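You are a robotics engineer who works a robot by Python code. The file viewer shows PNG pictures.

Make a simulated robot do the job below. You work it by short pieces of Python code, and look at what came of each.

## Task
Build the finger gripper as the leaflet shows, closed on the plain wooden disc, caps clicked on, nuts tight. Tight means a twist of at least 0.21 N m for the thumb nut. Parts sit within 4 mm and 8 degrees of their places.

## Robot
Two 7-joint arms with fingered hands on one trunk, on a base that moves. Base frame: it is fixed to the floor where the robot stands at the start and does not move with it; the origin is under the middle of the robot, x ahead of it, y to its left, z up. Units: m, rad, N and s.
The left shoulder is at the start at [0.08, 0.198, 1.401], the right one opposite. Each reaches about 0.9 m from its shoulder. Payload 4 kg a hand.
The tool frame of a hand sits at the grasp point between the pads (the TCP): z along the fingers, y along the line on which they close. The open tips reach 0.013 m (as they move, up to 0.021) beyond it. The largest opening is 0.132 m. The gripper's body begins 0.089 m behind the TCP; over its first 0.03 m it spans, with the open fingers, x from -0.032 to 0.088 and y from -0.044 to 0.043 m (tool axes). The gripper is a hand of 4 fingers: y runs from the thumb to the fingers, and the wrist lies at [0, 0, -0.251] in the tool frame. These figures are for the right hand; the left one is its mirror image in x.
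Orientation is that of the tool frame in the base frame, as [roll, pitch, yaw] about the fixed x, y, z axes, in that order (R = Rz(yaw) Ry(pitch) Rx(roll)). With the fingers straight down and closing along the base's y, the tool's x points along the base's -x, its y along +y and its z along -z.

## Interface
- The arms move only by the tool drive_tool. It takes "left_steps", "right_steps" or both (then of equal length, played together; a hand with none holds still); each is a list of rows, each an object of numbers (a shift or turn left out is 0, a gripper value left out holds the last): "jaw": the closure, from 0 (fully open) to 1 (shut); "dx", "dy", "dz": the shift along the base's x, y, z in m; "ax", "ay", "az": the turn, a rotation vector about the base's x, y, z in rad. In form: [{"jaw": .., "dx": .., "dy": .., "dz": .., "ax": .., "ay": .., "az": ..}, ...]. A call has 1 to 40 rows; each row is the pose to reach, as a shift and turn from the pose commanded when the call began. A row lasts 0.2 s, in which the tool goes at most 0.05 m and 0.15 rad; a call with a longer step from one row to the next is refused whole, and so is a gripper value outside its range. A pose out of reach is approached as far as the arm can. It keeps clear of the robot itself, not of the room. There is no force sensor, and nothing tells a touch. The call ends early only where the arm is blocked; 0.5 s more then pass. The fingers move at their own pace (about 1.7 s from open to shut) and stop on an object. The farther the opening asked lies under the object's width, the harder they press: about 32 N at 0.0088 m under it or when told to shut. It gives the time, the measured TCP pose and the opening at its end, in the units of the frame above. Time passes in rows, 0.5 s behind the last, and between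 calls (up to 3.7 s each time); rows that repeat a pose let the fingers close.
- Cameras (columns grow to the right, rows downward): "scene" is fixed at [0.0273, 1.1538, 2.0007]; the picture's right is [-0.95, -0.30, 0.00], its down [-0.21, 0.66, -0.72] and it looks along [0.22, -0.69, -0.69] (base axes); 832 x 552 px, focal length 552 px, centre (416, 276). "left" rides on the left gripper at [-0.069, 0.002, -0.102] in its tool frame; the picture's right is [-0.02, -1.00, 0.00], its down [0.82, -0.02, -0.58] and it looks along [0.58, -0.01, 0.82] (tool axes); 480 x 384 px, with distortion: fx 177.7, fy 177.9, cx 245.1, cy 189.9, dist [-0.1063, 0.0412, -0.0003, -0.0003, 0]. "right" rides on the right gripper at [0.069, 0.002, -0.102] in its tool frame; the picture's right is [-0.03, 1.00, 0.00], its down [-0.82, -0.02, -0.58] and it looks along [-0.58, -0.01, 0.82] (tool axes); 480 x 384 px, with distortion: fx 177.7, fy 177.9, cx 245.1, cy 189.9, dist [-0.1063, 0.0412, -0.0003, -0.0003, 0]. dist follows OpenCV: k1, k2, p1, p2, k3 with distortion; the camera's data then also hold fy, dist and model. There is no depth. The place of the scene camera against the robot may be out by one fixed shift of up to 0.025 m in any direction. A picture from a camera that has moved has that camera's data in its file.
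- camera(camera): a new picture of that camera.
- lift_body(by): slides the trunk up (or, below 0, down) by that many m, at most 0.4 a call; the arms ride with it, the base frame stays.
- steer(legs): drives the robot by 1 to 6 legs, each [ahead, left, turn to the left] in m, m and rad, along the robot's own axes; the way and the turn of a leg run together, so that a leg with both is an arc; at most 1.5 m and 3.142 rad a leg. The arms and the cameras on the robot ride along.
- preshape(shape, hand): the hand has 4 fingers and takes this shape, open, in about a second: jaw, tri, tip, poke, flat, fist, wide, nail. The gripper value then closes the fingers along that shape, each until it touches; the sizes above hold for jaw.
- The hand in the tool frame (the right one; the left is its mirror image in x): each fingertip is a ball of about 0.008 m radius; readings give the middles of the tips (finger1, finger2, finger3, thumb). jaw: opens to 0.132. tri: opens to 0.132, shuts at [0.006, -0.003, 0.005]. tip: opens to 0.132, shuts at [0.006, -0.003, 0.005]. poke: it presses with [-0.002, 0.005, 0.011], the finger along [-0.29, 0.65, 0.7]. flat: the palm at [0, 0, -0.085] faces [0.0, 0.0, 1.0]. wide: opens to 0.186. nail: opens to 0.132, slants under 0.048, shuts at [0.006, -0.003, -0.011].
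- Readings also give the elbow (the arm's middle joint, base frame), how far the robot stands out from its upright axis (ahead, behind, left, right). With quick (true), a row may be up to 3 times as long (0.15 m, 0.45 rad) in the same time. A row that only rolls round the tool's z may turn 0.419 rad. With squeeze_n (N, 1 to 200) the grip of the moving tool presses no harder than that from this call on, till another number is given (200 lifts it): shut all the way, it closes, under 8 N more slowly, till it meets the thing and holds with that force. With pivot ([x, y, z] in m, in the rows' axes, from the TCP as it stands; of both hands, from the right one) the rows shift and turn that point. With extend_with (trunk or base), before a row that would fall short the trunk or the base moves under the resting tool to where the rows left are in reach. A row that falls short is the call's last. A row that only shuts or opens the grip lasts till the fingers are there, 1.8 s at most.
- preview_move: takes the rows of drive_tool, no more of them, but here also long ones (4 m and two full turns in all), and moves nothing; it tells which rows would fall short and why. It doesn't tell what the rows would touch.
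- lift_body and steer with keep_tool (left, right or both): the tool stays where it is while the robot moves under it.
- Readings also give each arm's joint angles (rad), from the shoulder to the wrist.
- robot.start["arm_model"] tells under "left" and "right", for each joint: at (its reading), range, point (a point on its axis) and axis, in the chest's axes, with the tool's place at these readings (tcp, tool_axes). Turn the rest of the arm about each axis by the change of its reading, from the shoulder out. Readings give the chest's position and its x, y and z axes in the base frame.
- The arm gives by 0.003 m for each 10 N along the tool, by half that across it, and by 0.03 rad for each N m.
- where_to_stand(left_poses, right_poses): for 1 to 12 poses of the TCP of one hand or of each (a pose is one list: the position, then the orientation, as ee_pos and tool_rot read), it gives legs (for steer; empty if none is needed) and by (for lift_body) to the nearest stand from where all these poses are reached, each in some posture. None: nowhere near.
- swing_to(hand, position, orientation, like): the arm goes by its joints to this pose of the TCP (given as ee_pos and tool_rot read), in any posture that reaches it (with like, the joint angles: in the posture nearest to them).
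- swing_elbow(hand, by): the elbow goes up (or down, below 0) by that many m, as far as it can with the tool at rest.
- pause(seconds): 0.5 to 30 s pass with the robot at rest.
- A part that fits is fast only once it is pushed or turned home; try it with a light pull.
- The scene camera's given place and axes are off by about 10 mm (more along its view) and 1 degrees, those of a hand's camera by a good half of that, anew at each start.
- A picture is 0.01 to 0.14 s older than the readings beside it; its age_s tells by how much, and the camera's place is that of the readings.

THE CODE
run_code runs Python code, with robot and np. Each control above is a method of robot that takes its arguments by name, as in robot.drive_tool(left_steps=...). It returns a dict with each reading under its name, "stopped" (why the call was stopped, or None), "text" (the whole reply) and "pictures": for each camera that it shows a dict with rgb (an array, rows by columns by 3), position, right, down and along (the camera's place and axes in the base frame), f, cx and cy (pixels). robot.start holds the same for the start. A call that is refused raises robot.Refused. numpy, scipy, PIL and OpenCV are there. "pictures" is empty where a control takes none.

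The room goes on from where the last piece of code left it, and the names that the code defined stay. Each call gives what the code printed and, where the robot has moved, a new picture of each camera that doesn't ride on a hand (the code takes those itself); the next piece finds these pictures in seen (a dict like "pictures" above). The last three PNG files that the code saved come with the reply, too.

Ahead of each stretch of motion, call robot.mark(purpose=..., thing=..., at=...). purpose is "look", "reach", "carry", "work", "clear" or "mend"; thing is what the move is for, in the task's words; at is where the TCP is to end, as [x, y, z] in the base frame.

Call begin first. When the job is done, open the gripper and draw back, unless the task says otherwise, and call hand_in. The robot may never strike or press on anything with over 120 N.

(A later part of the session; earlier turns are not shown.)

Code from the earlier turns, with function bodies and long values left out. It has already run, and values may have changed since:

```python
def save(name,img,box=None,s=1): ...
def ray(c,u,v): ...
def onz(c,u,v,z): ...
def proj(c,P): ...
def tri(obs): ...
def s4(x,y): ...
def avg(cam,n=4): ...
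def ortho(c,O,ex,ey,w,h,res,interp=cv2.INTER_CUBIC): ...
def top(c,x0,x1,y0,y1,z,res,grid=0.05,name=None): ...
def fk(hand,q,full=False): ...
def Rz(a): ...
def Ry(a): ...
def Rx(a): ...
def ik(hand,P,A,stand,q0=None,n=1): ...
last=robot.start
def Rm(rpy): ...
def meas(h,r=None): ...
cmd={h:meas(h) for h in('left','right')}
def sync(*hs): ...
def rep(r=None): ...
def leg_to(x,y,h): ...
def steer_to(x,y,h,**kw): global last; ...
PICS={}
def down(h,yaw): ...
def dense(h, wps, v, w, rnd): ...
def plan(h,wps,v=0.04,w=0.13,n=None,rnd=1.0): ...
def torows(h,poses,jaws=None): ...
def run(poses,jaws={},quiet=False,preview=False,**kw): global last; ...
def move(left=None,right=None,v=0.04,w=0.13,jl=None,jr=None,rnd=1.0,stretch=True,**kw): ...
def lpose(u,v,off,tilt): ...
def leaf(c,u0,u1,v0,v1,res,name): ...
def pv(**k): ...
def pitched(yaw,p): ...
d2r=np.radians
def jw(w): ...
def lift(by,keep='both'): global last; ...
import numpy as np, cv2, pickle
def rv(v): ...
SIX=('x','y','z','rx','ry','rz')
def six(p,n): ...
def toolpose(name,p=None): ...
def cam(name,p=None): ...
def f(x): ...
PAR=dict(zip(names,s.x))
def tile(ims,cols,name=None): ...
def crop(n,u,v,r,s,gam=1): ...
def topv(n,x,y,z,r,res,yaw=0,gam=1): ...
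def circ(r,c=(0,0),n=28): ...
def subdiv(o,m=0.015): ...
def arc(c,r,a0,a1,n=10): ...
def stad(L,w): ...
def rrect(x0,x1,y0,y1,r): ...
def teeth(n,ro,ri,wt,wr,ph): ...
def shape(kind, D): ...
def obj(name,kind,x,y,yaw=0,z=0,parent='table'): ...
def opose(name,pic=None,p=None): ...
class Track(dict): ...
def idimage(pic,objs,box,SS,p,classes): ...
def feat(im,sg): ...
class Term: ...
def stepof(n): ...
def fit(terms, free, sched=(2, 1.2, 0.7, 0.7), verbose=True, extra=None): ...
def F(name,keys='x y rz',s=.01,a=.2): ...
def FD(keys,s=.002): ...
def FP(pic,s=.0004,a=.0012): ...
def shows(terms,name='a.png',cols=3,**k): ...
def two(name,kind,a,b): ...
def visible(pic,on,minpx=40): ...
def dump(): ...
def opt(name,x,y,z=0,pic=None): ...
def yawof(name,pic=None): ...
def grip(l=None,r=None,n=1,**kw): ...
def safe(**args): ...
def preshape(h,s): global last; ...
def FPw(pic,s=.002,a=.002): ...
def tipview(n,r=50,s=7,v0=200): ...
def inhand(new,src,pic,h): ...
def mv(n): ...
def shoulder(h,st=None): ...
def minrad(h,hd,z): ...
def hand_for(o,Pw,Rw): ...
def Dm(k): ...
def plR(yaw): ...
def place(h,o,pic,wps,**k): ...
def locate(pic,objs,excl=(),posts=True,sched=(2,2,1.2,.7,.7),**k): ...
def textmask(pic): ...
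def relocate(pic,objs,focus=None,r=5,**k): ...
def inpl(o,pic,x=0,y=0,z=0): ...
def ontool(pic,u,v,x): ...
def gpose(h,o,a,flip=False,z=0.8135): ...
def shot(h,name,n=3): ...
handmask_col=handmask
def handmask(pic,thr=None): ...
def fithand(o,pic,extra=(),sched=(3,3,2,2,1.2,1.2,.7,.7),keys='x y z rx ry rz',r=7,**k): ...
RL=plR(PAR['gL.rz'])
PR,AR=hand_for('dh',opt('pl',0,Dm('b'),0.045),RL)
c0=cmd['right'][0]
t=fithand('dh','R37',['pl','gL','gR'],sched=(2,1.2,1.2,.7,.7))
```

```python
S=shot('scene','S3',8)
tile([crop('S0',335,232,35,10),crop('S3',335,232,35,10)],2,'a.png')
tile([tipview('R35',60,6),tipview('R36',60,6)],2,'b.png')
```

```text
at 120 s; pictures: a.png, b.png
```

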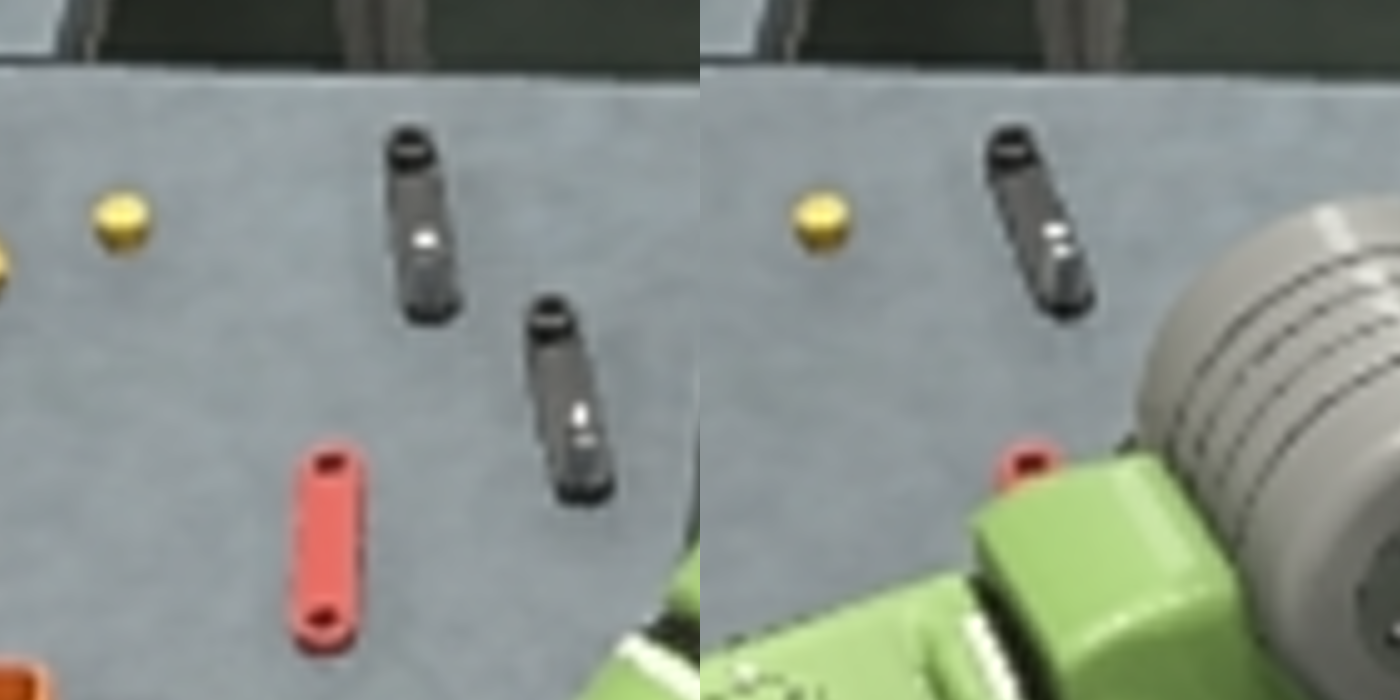

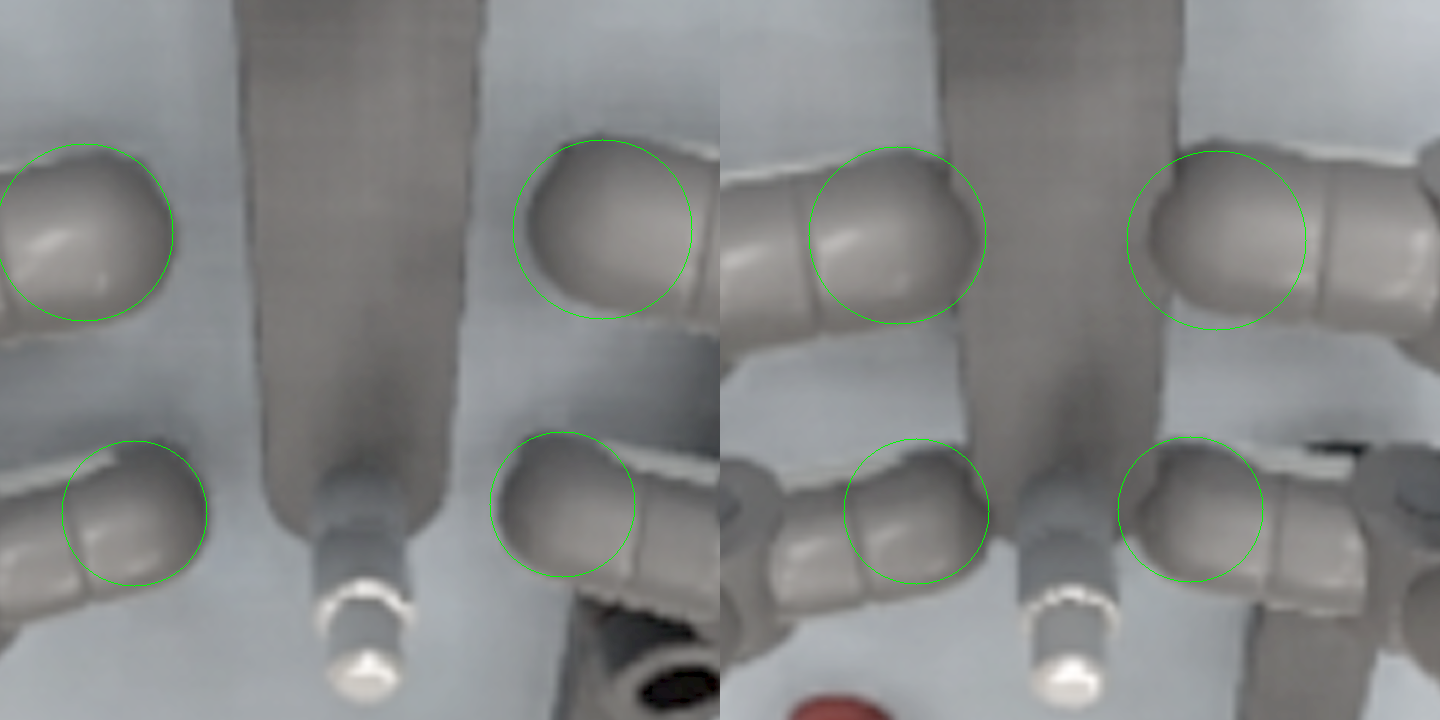

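```python
S=cam('S3');dh=onz(S,331.1,212,.835)-onz(S,341,212,.835);dp=onz(S,335.6,220.1,.85)-onz(S,342.6,221,.85)
hb=opt('dk2',0,0)+dh;pt=opt('dk2',.0752,0)+dp;print(hb,pt)
obj('dk2b','dark',hb[0],hb[1],np.arctan2(*(pt-hb)[1::-1]))
PR,AR=gpose('right','dk2b',.0555)
robot.mark(purpose='mend',thing='dark link',at=[float(v) for v in PR])
sync('right')
safe(right=[([0.645,0.42,0.895],None),(PR+[-.02,.06,.075],AR),(PR+[0,0,.04],AR,.02)],jr=jw(.031),rnd=2)
shot('right','R38')
t=Term('R38','dk2b',r=14);fit([t],F('dk2b'),sched=(6,5,4,3,2,2),verbose=0);t=Term('R38','dk2b',r=5);fit([t],F('dk2b'))
tile([t.show(size=600),crop('R38',250,150,140,2.1)],2,'a.png')
```

```text
[ 0.7748 -0.2198  0.8202] [ 0.731  -0.1614  0.8202]
t 125.4 stopped None base [0.1243, 0.2212, 0.165] chest z 1.3206
  left [0.5994 0.6972 0.9304] rot [3.14, -0.001, 2.724] w 0.0306 err mm [-0.6 -2.8  0.4] deg [ 0. -0.  0.] q [0.398, 0.168, 1.126, 0.529, 0.834, -2.292, 1.428]
  right [ 0.7417 -0.1756  0.8573] rot [-3.138, -0.001, -0.924] w 0.0291 err mm [ 0.2 -0.2  3.8] deg [ 0.08 -0.2   0.22] q [0.567, 0.466, 0.674, 0.475, 2.503, 1.963, -1.693]
dk2b.x=774.80(0.08|0.02) dk2b.y=-220.64(0.08|-0.07) dk2b.rz=127.35(0.10|-0.02)
q [('R38', 0.57)]
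at 125 s; pictures: scene, a.png
```

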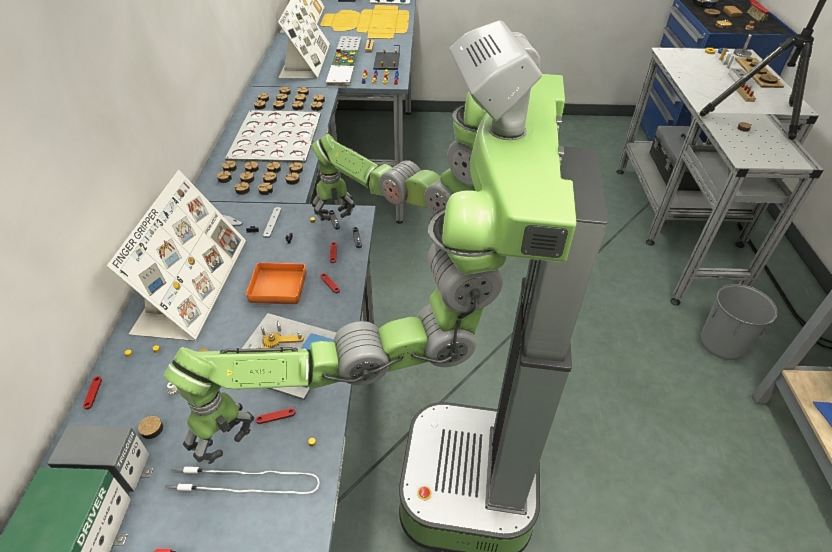

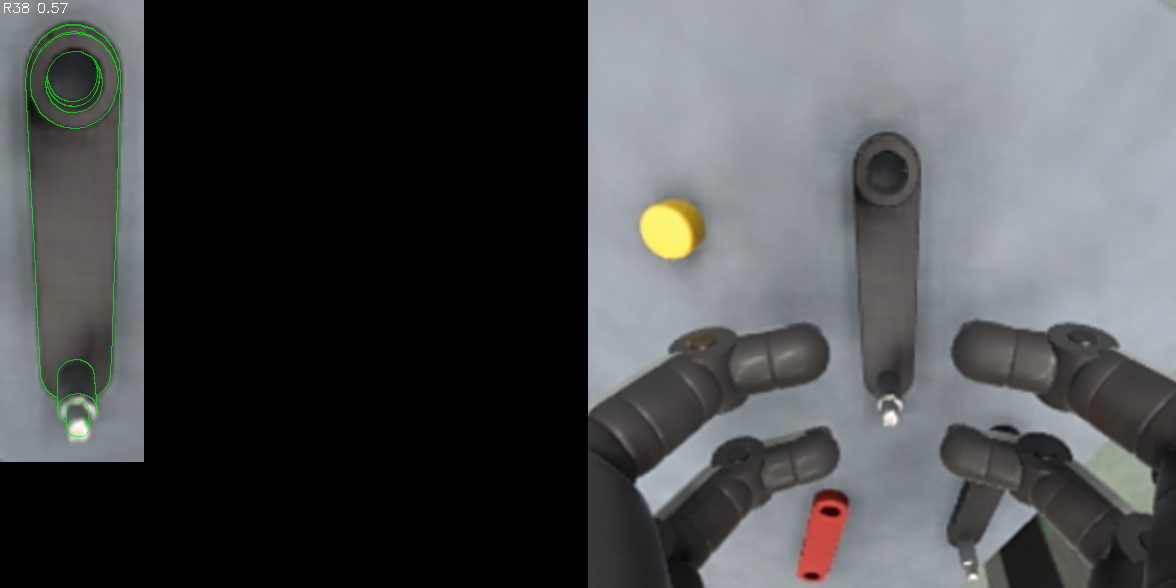

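```python
def look_at(pic,o,extra=(),r=10,keys='x y rz'):
    t=Term(pic,[o]+list(extra),focus=o,r=r,dil=3);fit([t],F(o,keys),sched=(5,4,3,2,2),verbose=0)
    t=Term(pic,[o]+list(extra),focus=o,r=4,dil=3);fit([t],{**F(o,keys),pic+'.z':(0,.001)},sched=(1.5,1.2,.7,.7),verbose=0)
    print(o,np.round(six(PAR,o)[:2]*1e3,1),'yaw %.1f'%np.degrees(PAR[o+'.rz']),'dz %.1f q %.2f'%(PAR[pic+'.z']*1e3,t.q));cmd[PICS[pic]['hand']]=toolpose(pic);return t
def settle(h,pic,o,P):
    shot(h,pic);t=Term(pic,o,r=5,dil=3);fit([t],FP(pic,.003,.002),verbose=0);inhand('tmp',o,pic,h)
    print('tcp-aim',np.round((toolpose(pic)[0]-P)*1e3,1),'part in hand',np.round(six(PAR,'tmp')[:3]*1e3,1),'tips z',[t[2] for t in last[h+'_fingertips']],'w',last[h+'_width'])
look_at('R38','dk2b')
PR,AR=gpose('right','dk2b',.055)
safe(right=[(PR+[0,0,.028],AR,.012),(PR+[0,0,.008],AR,.011),(PR,AR,.004)],quiet=True)
settle('right','R39','dk2b',PR)
grip(r=1,n=3,squeeze_n=5,quiet=True);print(last['right_width'],last['right_fingertips'])
robot.mark(purpose='carry',thing='dark link',at=[0.643,0.466,0.835])
safe(right=[(cmd['right'][0]+[0,0,.014],None,.007)],quiet=True);print(last['time_s'],last['right_width'],last['right_fingertips'])
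shot('right','R40');inhand('dh','dk2b','R39','right')
t=fithand('dh','R40')
tile([tipview('R39',60,6),tipview('R40',60,6)],2,'b.png')
```

```text
dk2b [ 775.4 -221.2] yaw 127.4 dz -1.9 q 0.65
tcp-aim [ 0.  -1.3  2. ] part in hand [-54.   -0.7   4.7] tips z [-0.0106, -0.0115, -0.0111, -0.0107] w 0.0309
0.019 [[0.0181, 0.0157, -0.0116], [-0.0175, 0.0167, -0.0108], [-0.0172, -0.0162, -0.0114], [0.018, -0.0179, -0.0114]]
129.3 0.018 [[0.0181, 0.0157, -0.0116], [-0.0184, 0.0161, -0.012], [-0.0178, -0.0161, -0.0106], [0.018, -0.0179, -0.0114]]
dh R40 [-54.6   -1.71   6.64] [-0.05  1.17  1.36] q 0.47
at 129 s; pictures: scene, b.png
```

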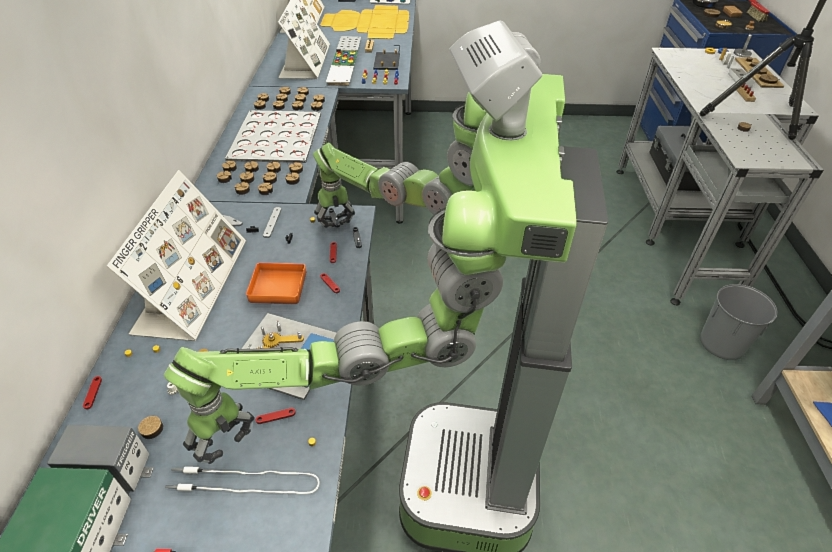

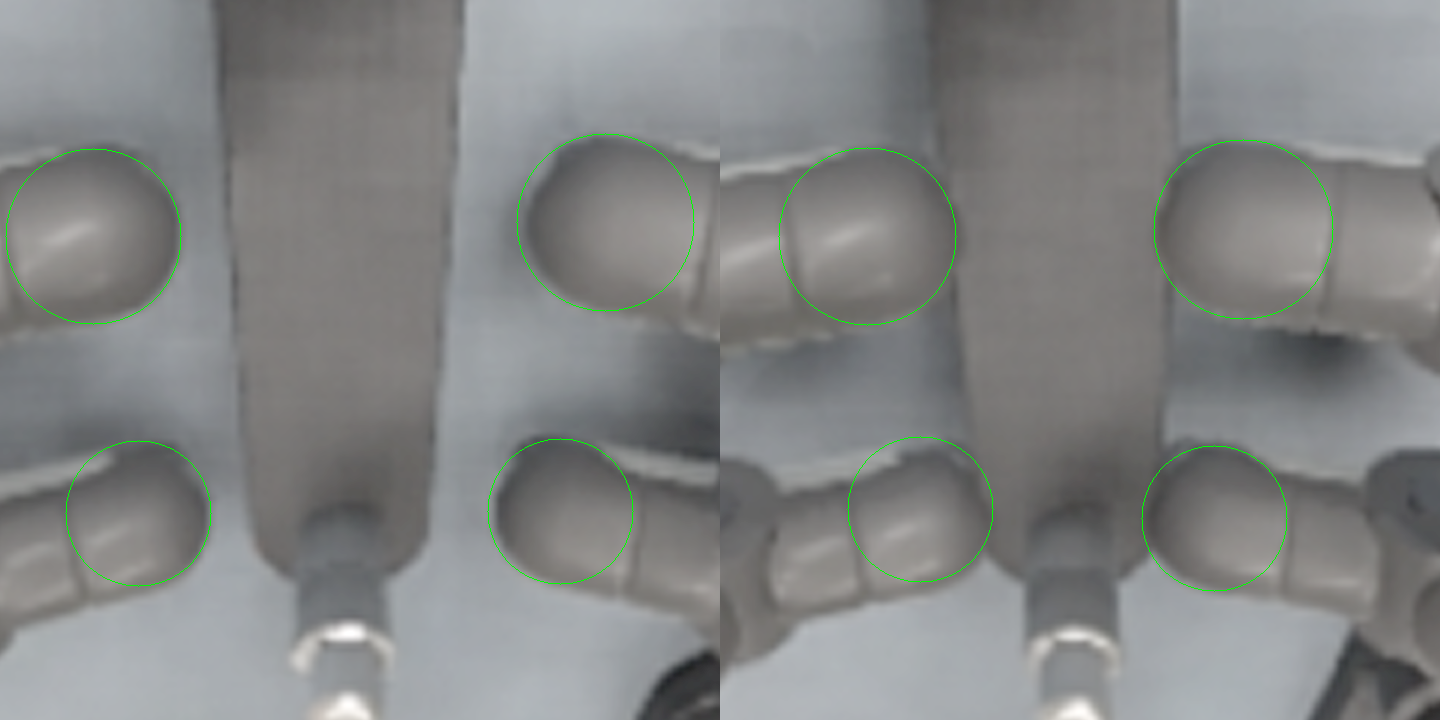

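```python
sync('right')
safe(right=[([0.725,-0.10,0.836],None),([0.66,0.06,0.838],down('right',d2r(140)))],v=.03,rnd=2,quiet=True);print(last['time_s'],last['right_width'],last['right_fingertips'])
shot('right','R41')
t=fithand('dh','R41')
tile([tipview('R41',60,6),t.show(size=700)],2,'b.png')
```

```text
132.6 0.0178 [[0.0181, 0.0157, -0.0116], [-0.0177, 0.0162, -0.0108], [-0.0178, -0.0161, -0.0106], [0.018, -0.0176, -0.0107]]
dh R41 [-54.8   -1.9    8.11] [-0.65  2.91  1.48] q 0.44
at 133 s; pictures: scene, b.png
```

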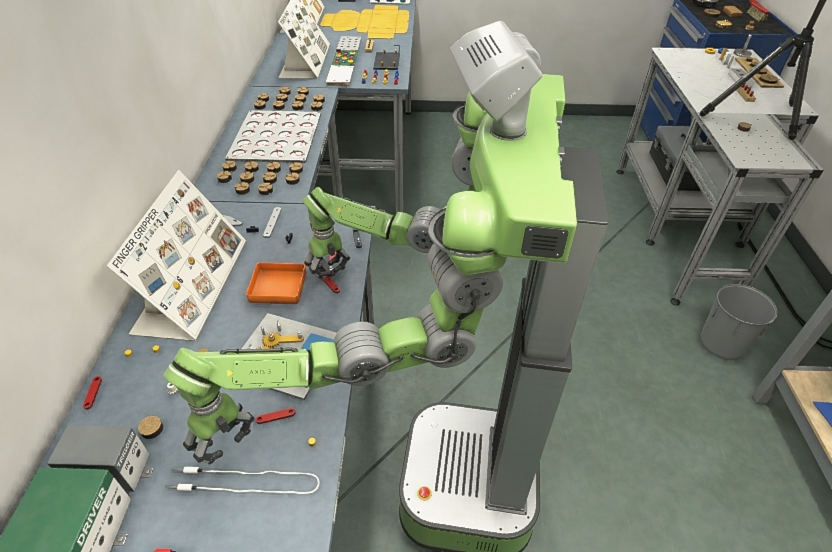

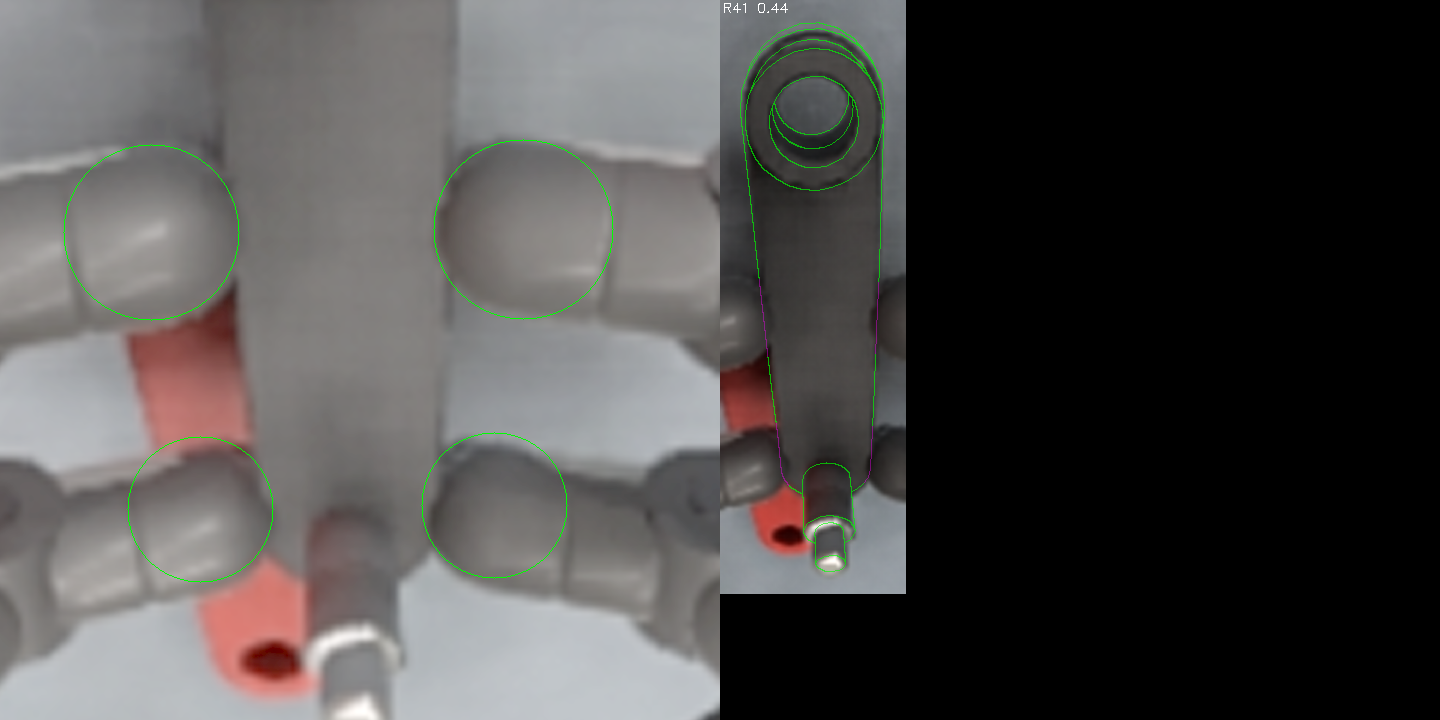

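```python
PAR['dh.z']=.0055;PAR['dh.ry']=0.01;PAR['dh.rx']=0
PR,AR=hand_for('dh',opt('pl',0,Dm('b'),0.046),RL)
safe(right=[([0.635,0.16,0.872],None),([0.625,0.30,0.884],down('right',d2r(150))),(PR+[-.005,-.02,.011],AR),(PR,AR,.012)],v=.03,rnd=2)
shot('right','R42')
t=fithand('dh','R42',['pl','gL','gR'],sched=(2,1.2,1.2,.7,.7))
T=locate('R42',['dh','gL','gR'],sched=(3,2,2,1.2,.7,.7))
print(inpl('dh','R42'),Dm('b'))
tile([Term('R42',['pl','dh','gL','gR'],focus='dh',r=30).show(S=4)],1,'a.png')
```

```text
t 137.3 stopped None base [0.1243, 0.2212, 0.165] chest z 1.3196
  left [0.5996 0.7001 0.9296] rot [3.141, -0.001, 2.724] w 0.0306 err mm [-0.4  0.1 -0.4] deg [-0.05  0.02  0.  ] q [0.396, 0.164, 1.127, 0.529, 0.834, -2.292, 1.429]
  right [0.6455 0.4638 0.8746] rot [-3.138, 0.012, -0.451] w 0.0182 err mm [ 0.3 -0.6  2.6] deg [ 0.25  0.01 -0.14] q [-0.632, 0.752, 0.374, 0.464, 2.524, 1.936, -0.955]
dh R42 [-54.22  -1.98   5.06] [-1.15 -0.26  1.52] q 0.67
R42 corr [ 0.7  0.7 -1.8  3.9  0.9 -0.3] [0.61, 0.59]
(array([ 0.41, 64.43, 46.17]), array([ -1.56,  -1.08, 157.07])) 0.06414680654815795
at 137 s; pictures: scene, a.png
```

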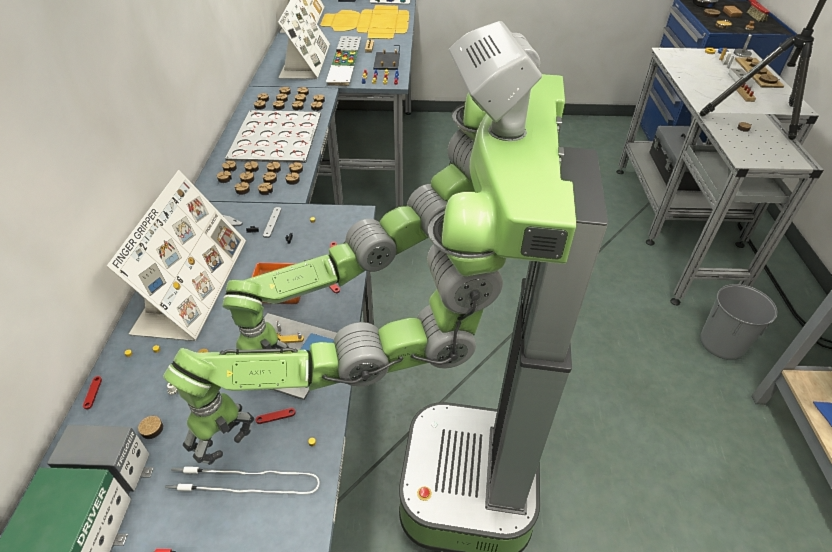

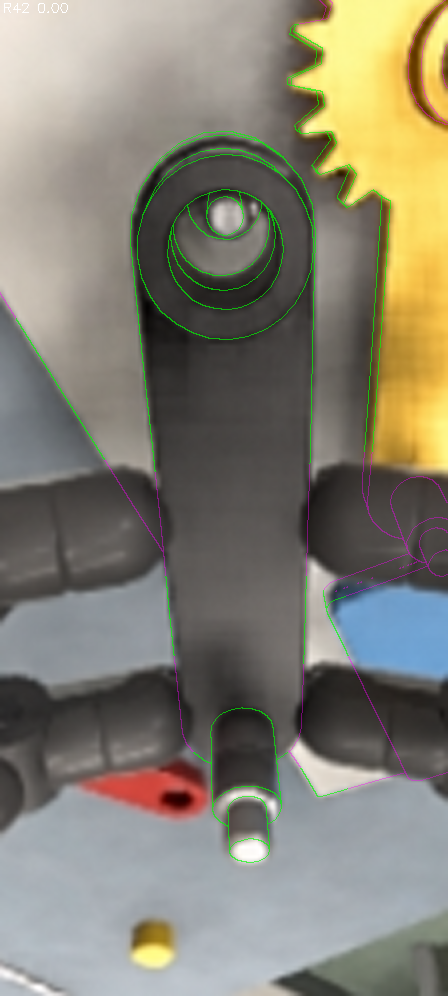

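```python
robot.mark(purpose='work',thing='dark link',at=[0.645,0.464,0.834])
PAR['dh.rx']=-0.005
place('right','dh','R42',[(opt('pl',0,Dm('b'),z),RL,v) for z,v in((.040,.004),(.028,.007),(.021,.004),(.0085,.005))])
shot('right','R43')
t=fithand('dh','R43',['pl','gL','gR'],sched=(2,1.2,1.2,.7,.7))
T=locate('R43',['dh','gL','gR'],sched=(3,2,2,1.2,.7,.7))
print(inpl('dh','R43'),last['right_fingertips'])
tile([Term('R43',['pl','dh','gL','gR'],focus='dh',r=70).show(S=3)],1,'a.png')
```

```text
t 139.4 stopped None base [0.1243, 0.2212, 0.165] chest z 1.3196
  left [0.5996 0.7    0.9296] rot [3.14, -0.001, 2.724] w 0.0306 err mm [-0.4  0.  -0.4] deg [ 0. -0.  0.] q [0.396, 0.164, 1.127, 0.531, 0.834, -2.292, 1.429]
  right [0.6444 0.4632 0.8352] rot [3.13, -0.005, -0.449] w 0.0178 err mm [-1.4 -0.8  1.1] deg [-0.36  0.15  0.02] q [-0.641, 0.845, 0.201, 0.421, 2.583, 1.773, -0.867]
dh R43 [-53.9   -1.68   6.24] [0.09 1.24 1.44] q 0.45
R43 corr [ 1.7  0.7 -1.2  4.2 -1.6 -0.7] [0.49, 0.52]
(array([-0.13, 63.9 ,  9.54]), array([  0.5 ,   1.5 , 157.09])) [[0.0181, 0.0157, -0.0116], [-0.0187, 0.0159, -0.012], [-0.0183, -0.0162, -0.0108], [0.0178, -0.0182, -0.0122]]
at 139 s; pictures: scene, a.png
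```

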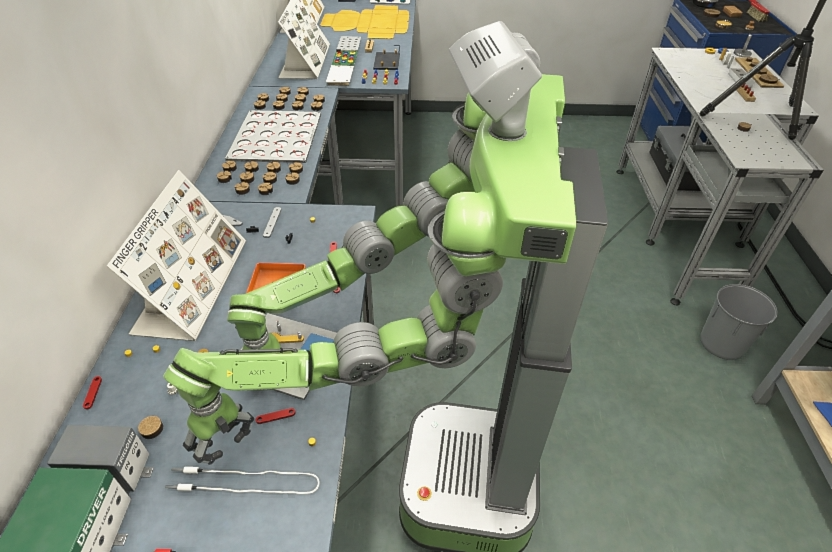

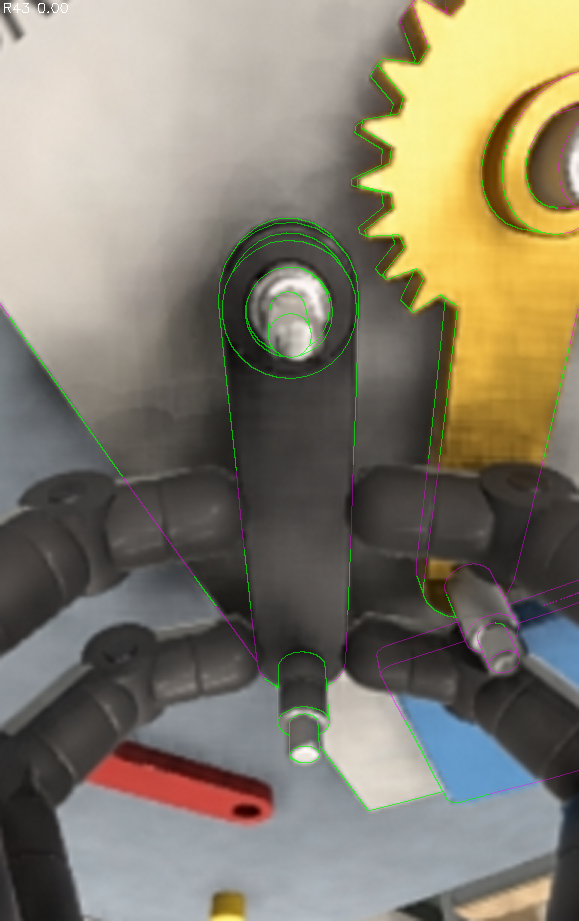

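```python
move(right=[(cmd['right'][0]+[0,0,-.002],None)],quiet=True)
robot.mark(purpose='clear',thing='dark link',at=[0.645,0.464,0.88])
grip(r=jw(.025),quiet=True);print(last['right_width'])
safe(right=[(cmd['right'][0]+[0,0,.03],None,.012),(cmd['right'][0]+[0,0,.05],None,.02)],quiet=True)
shot('right','R44')
obj('dL','dark',0,Dm('b'),PAR['gL.rz'],0,'pl');ASM=['gL','gR','dL']
def survey(pic,os_,keys='z ry rz'):
    T=locate(pic,ASM)
    for o in os_:
        t=Term(pic,['pl']+ASM,focus=o,r=6,dil=3);fit([t],F(o,'rz'),sched=(3,2,1.2),verbose=0)
        sv=six(PAR,o);fit([t],F(o,keys),sched=(1.5,1.2,.7,.7),verbose=0);e=six(PAR,o);print(o,np.round(e[:3]*1e3,2),np.round(np.degrees(e[3:]),2),'q %.2f'%t.q)
        for k,v in list(zip(SIX,sv))[2:5]:PAR[o+'.'+k]=v
for o in('gL','gR'):
    for k in('z','rx','ry'):PAR[o+'.'+k]=0
survey('R44',['dL','gL','gR'])
tile([Term('R44',['pl']+ASM,focus=ASM,r=20).show(S=4)],1,'a.png')
```

```text
0.0236
R44 corr [ 0.8  1.1 -1.3  1.2  1.1 -0.4] [0.64, 0.73]
dL [ 0.   64.15  2.91] [  0.     1.59 156.25] q 0.75
gL [-0.01 24.44  0.19] [  0.     0.35 158.36] q 0.81
gR [ -0.03 -24.5    0.28] [  0.    -0.13 203.39] q 0.69
at 143 s; pictures: scene, a.png
```

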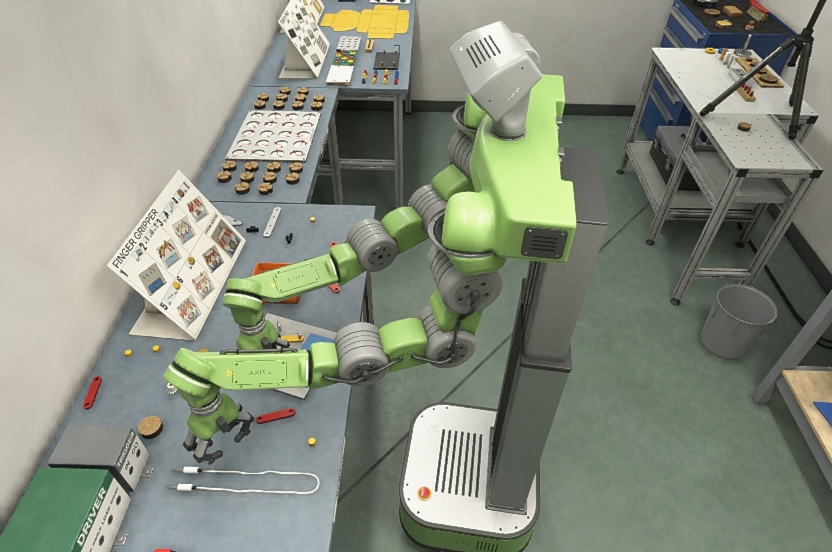

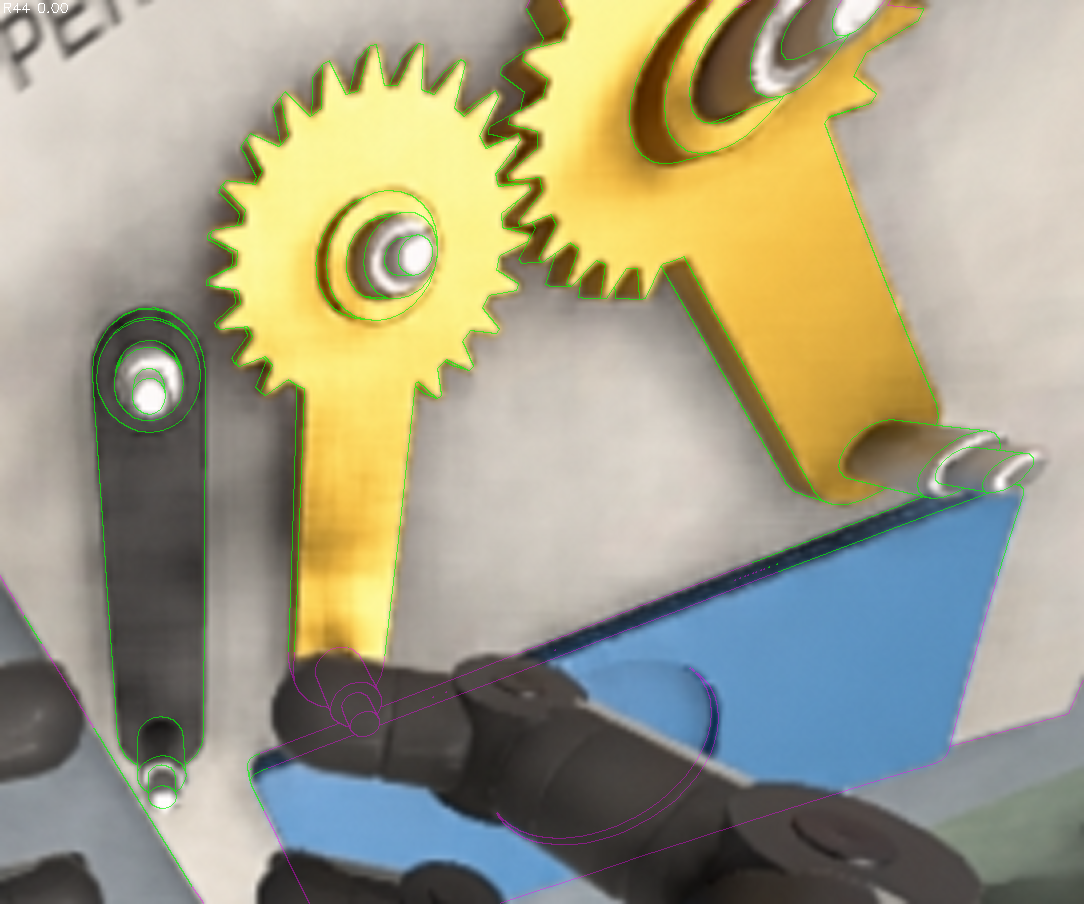

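```python
for n in('R34','R35','R38','R39'):
    for k in SIX:PAR[n+'.'+k]=0
T=[Term('R34','dk2',r=4,dil=3),Term('R35','dk2',r=4,dil=3),Term('R38','dk2b',r=4,dil=3),Term('R39','dk2b',r=4,dil=3),Term('R5','dk2',r=4,hand=False,excl=[(212,165,20)])]
fr={**F('dk2'),**F('dk2b'),**FD('d.w d.hub',.001)}
for n in('R34','R35','R38','R39'):fr.update(FP(n,.0008))
fit(T,fr,sched=(2,1.5,1.2,.7,.7),verbose=1);print([(n,round(PAR[n+'.z']*1e3,1)) for n in('R34','R35','R38','R39')])
survey('R44',['dL'])
T=[Term('R23','dk1',r=9,hand=False,excl=[(230,130,25)])];fit(T,F('dk1'),sched=(4,3,2,1.2,.7))
tile([crop('R44',255,150,45,8,.6),crop('R34',250,140,45,8,.6)],2,'a.png')
```

```text
dk2.x=743.07(0.09|-0.03) dk2.y=-231.78(0.09|-0.07) dk2.rz=118.26(0.07|-0.03) dk2b.x=775.31(0.57|-0.01) dk2b.y=-221.03(0.57|0.00) dk2b.rz=127.28(0.08|0.00) #d.w=20.07(0.05|-0.01) #d.hub=8.35(0.05|0.01)
q [('R34', 0.61), ('R35', 0.6), ('R38', 0.69), ('R39', 0.57), ('R5', 0.81)]
[('R34', 0.1), ('R35', -1.7), ('R38', -1.3), ('R39', -0.6)]
R44 corr [ 0.8  1.2 -1.4  0.7  1.2 -0.1] [0.71, 0.73]
dL [ 0.   64.15  1.46] [  0.     0.28 156.15] q 0.76
dk1.x=664.35(0.13|-0.09) dk1.y=-161.51(0.16|0.08) dk1.rz=120.18(0.15|0.01)
q [('R23', 0.83)]
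at 143 s; pictures: a.png
```

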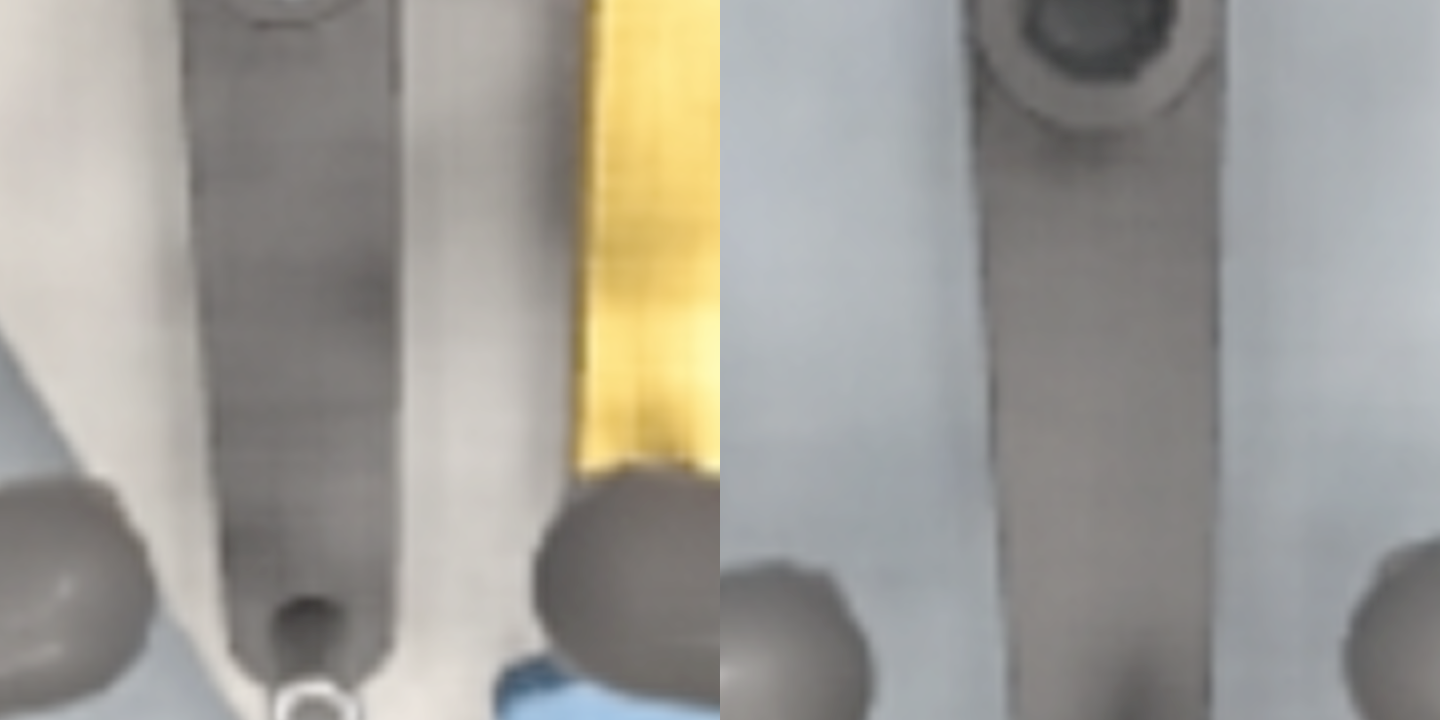

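```python
PR,AR=gpose('right','dk1',.056)
robot.mark(purpose='reach',thing='dark link',at=[float(v) for v in PR])
sync('right')
safe(right=[([0.635,0.40,0.895],None),(PR+[0,.06,.075],AR),(PR+[0,0,.04],AR,.02)],jr=jw(.031),rnd=2,quiet=True)
shot('right','R45');look_at('R45','dk1')
PR,AR=gpose('right','dk1',.056)
safe(right=[(PR+[0,0,.028],AR,.012),(PR+[0,0,.008],AR,.011),(PR,AR,.004)])
settle('right','R46','dk1',PR)
tile([tipview('R46',60,5)],1,'a.png')
```

```text
dk1 [ 662.  -161.1] yaw 120.2 dz -0.6 q 0.57
t 149.3 stopped None base [0.1243, 0.2212, 0.165] chest z 1.3202
  left [0.598  0.6988 0.9303] rot [3.14, 0.001, 2.724] w 0.0306 err mm [-2.  -1.2  0.3] deg [-0.05 -0.1   0.  ] q [0.396, 0.169, 1.122, 0.529, 0.833, -2.288, 1.428]
  right [ 0.6329 -0.1115  0.8166] rot [3.14, -0.006, -1.05] w 0.0302 err mm [-0.9  1.2  3.1] deg [-0.34 -0.09 -0.36] q [0.525, -0.154, 0.953, 0.909, 2.417, 2.107, -1.607]
tcp-aim [0.2 0.8 3.1] part in hand [-56.6   0.4   3.3] tips z [-0.0109, -0.0109, -0.0108, -0.0112] w 0.0302
at 149 s; pictures: scene, a.png
```

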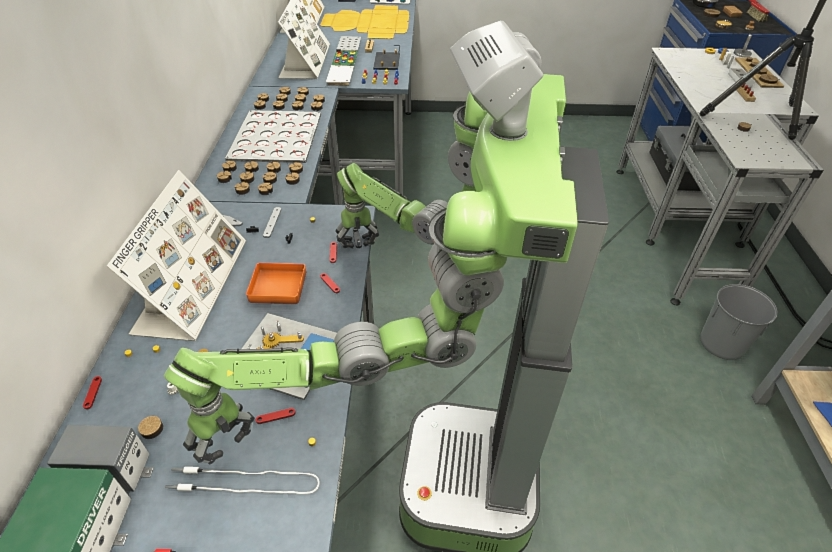

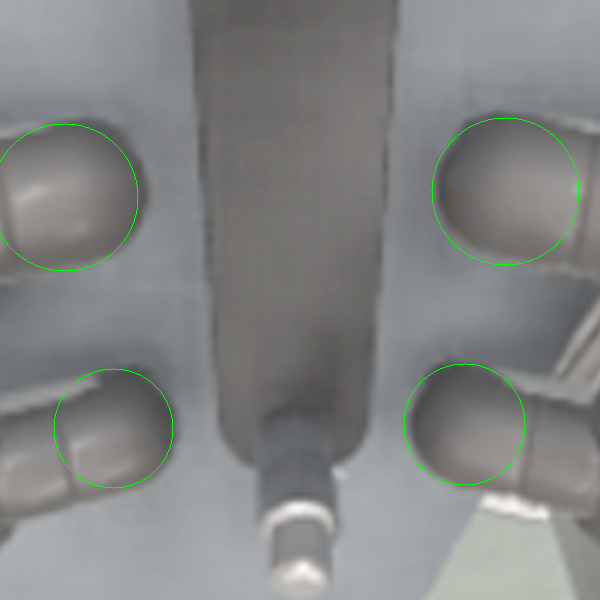

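```python
grip(r=1,n=3,squeeze_n=5,quiet=True);print(last['right_width'])
robot.mark(purpose='carry',thing='dark link',at=[0.64,0.295,0.835])
c0=cmd['right'][0]
safe(right=[(c0+[0,0,.014],None,.007),(c0+[0.006,.02,.022],None,.015)],quiet=True);print(last['right_width'])
shot('right','R47');inhand('dh','dk1','R46','right')
t=fithand('dh','R47')
if last['right_width']>0.015 and PAR['dh.z']>0.002:
    RR=plR(PAR['gR.rz']-d2r(1.2))
    PR,AR=hand_for('dh',opt('pl',0,-Dm('b'),0.046),RR);sync('right')
    safe(right=[([0.64,0.03,0.842],down('right',d2r(145))),([0.625,0.15,0.872],down('right',d2r(175))),(PR+[-.005,-.02,.011],AR),(PR,AR,.012)],v=.03,rnd=2)
    shot('right','R48')
    t=fithand('dh','R48',['pl']+ASM,sched=(2,1.2,1.2,.7,.7))
    T=locate('R48',['dh']+ASM,sched=(3,2,2,1.2,.7,.7))
    print(inpl('dh','R48'),Dm('b'))
    tile([Term('R48',['pl','dh']+ASM,focus='dh',r=30).show(S=3)],1,'a.png')
```

```text
0.0184
0.0183
dh R47 [-56.91  -1.58   4.13] [ 0.48 -0.14  1.5 ] q 0.72
t 156.1 stopped None base [0.1243, 0.2212, 0.165] chest z 1.3205
  left [0.5989 0.6997 0.9292] rot [3.141, -0.001, 2.724] w 0.0306 err mm [-1.1 -0.3 -0.8] deg [-0.05  0.02  0.  ] q [0.398, 0.168, 1.124, 0.529, 0.833, -2.29, 1.428]
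  right [0.6403 0.2941 0.8721] rot [-3.134, 0.0, 0.339] w 0.0184 err mm [ 1.1  0.3 -0.5] deg [-0.09  0.1   0.14] q [-0.389, 0.037, 1.018, 0.712, 2.372, 2.201, -2.135]
dh R48 [-57.24  -2.25   2.51] [-1.06 -1.07  1.9 ] q 0.65
R48 corr [ 0.6  0.4 -1.1 -1.6  0.5 -1.4] [0.64, 0.49]
(array([  1.81, -62.55,  42.53]), array([  -1.42,   -1.12, -157.35])) 0.06414680654815795
at 156 s; pictures: scene, a.png
```

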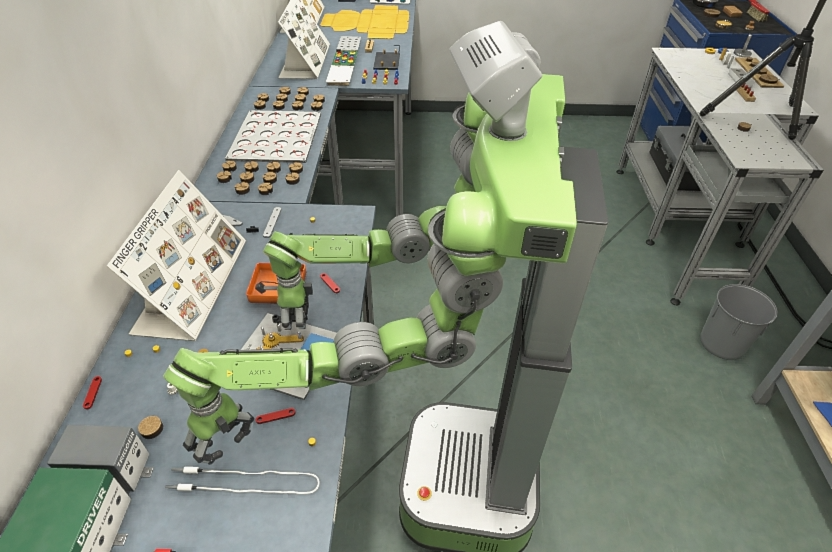

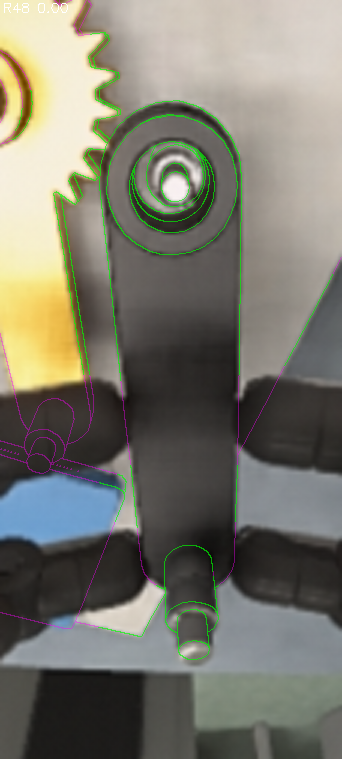

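```python
robot.mark(purpose='work',thing='dark link',at=[0.64,0.294,0.834])
PAR['dh.rx']=-0.005;PAR['dh.ry']=-0.01
place('right','dh','R48',[(opt('pl',0,-Dm('b'),z),RR,v) for z,v in((.0415,.002),(.028,.007))],quiet=True)
shot('right','R49')
t=fithand('dh','R49',['pl']+ASM,sched=(2,1.2,1.2,.7,.7));T=locate('R49',['dh']+ASM);print(inpl('dh','R49'))
PAR['dh.rx']=-0.005;PAR['dh.ry']=np.clip(PAR['dh.ry'],-.015,.015)
place('right','dh','R49',[(opt('pl',0,-Dm('b'),z),RR,v) for z,v in((.0268,.001),(.021,.004),(.006,.005))])
shot('right','R50')
t=fithand('dh','R50',['pl']+ASM,sched=(2,1.2,1.2,.7,.7));T=locate('R50',['dh']+ASM);print(inpl('dh','R50'),last['right_fingertips'])
tile([Term('R50',['pl','dh']+ASM,focus='dh',r=70).show(S=2)],1,'a.png')
```

```text
dh R49 [-57.25  -2.28   2.26] [-1.12 -1.58  1.9 ] q 0.48
R49 corr [ 1.2 -0.3 -1.2 -2.1 -2.6 -1.2] [0.58, 0.52]
(array([  0.52, -65.32,  26.9 ]), array([  -0.85,   -1.26, -157.35]))
t 159.5 stopped None base [0.1243, 0.2212, 0.165] chest z 1.3206
  left [0.5988 0.6998 0.9293] rot [3.141, -0.001, 2.724] w 0.0306 err mm [-1.2 -0.2 -0.7] deg [-0.05  0.02  0.  ] q [0.398, 0.168, 1.124, 0.529, 0.833, -2.29, 1.428]
  right [0.6376 0.2924 0.8362] rot [3.139, -0.013, 0.331] w 0.0142 err mm [-1.4 -1.   2.4] deg [0.06 0.15 0.08] q [-0.398, 0.033, 0.925, 0.744, 2.431, 2.077, -2.047]
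dh R50 [-57.41  -1.95   2.52] [-1.05  0.52  2.47] q 0.22
R50 corr [ 0.6  1.  -1.1 -2.9 -1.3 -1.5] [0.56, 0.49]
(array([ -0.45, -64.38,   7.48]), array([  -0.69,    1.27, -157.25])) [[0.0184, 0.0113, -0.0117], [-0.0185, 0.0144, -0.0125], [-0.0182, -0.013, -0.0119], [0.0174, -0.0153, -0.0119]]
at 160 s; pictures: scene, a.png
```

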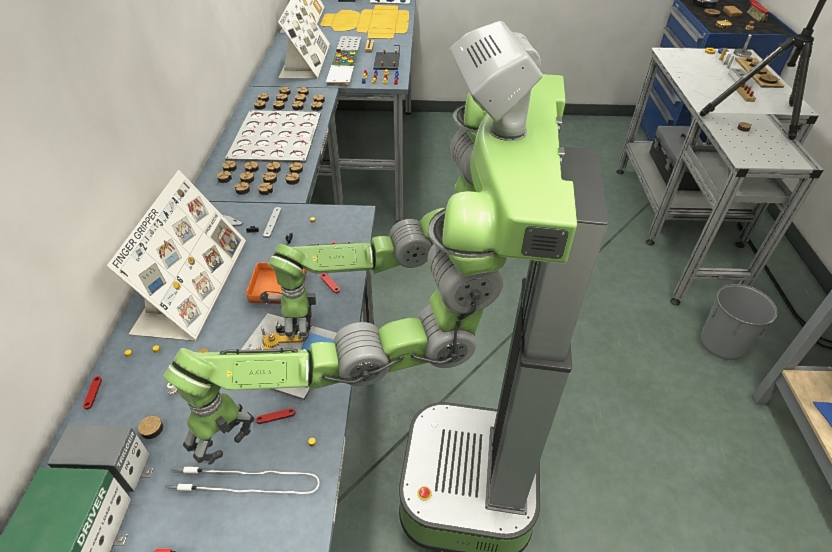

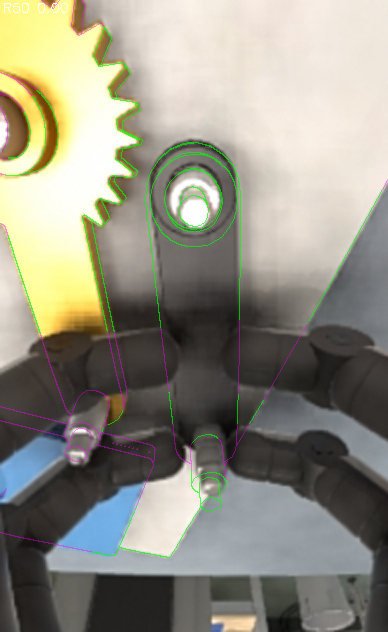

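```python
robot.mark(purpose='clear',thing='dark link',at=[0.638,0.292,0.885])
grip(r=jw(.023),quiet=True)
safe(right=[(cmd['right'][0]+[0,0,.03],None,.012),(cmd['right'][0]+[0,0,.05],None,.02)],quiet=True)
shot('right','R51')
obj('dR','dark',0,-Dm('b'),PAR['gR.rz'],0,'pl');ASM=['gL','gR','dL','dR']
survey('R51',['dR','gR','gL'])
tile([Term('R51',['pl']+ASM,focus=ASM,r=20).show(S=3)],1,'a.png');dump()
c=cam('R4')
for nm,uv in dict(f1I=(818,775),f1O=(860,793),f1T=(876,706),f1S=(850,733),f2I=(872,831),f2O=(867,852),f2T=(780,825),f2S=(812,822),pad2=(940,660),pad1=(1085,452),lf1=(1018,666),lf2=(932,824)).items():print(nm,onz(c,(uv[0]+.5)/3-.5,(uv[1]+.5)/3-.5,.8275))
top(cam('R4'),0.8,1.25,-0.2,0.05,0.8275,0.0005,0.05,'b.png');
```

```text
R51 corr [-1.2  1.9 -0.6 -1.1  0.6 -2.3] [0.69, 0.53]
dR [  0.   -64.15   0.62] [  0.     0.06 203.61] q 0.72
gR [ -0.03 -24.5    0.3 ] [  0.    -0.4  203.42] q 0.79
gL [-0.01 24.44 -0.01] [  0.    -0.39 158.33] q 0.65
f1I [ 1.1214 -0.0822  0.8275]
f1O [ 1.1356 -0.0421  0.8275]
f1T [ 1.0392 -0.0739  0.8275]
f1S [ 1.0694 -0.0792  0.8275]
f2I [ 1.1864 -0.0082  0.8275]
f2O [1.2213 0.0033 0.8275]
f2T [ 1.1967 -0.0861  0.8275]
f2S [ 1.1853 -0.0624  0.8275]
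pad2 [ 0.9906 -0.0538  0.8275]
pad1 [ 0.8507 -0.0518  0.8275]
lf1 [ 0.9824 -0.003   0.8275]
lf2 [1.1641 0.0363 0.8275]
at 162 s; pictures: scene, a.png, b.png
```

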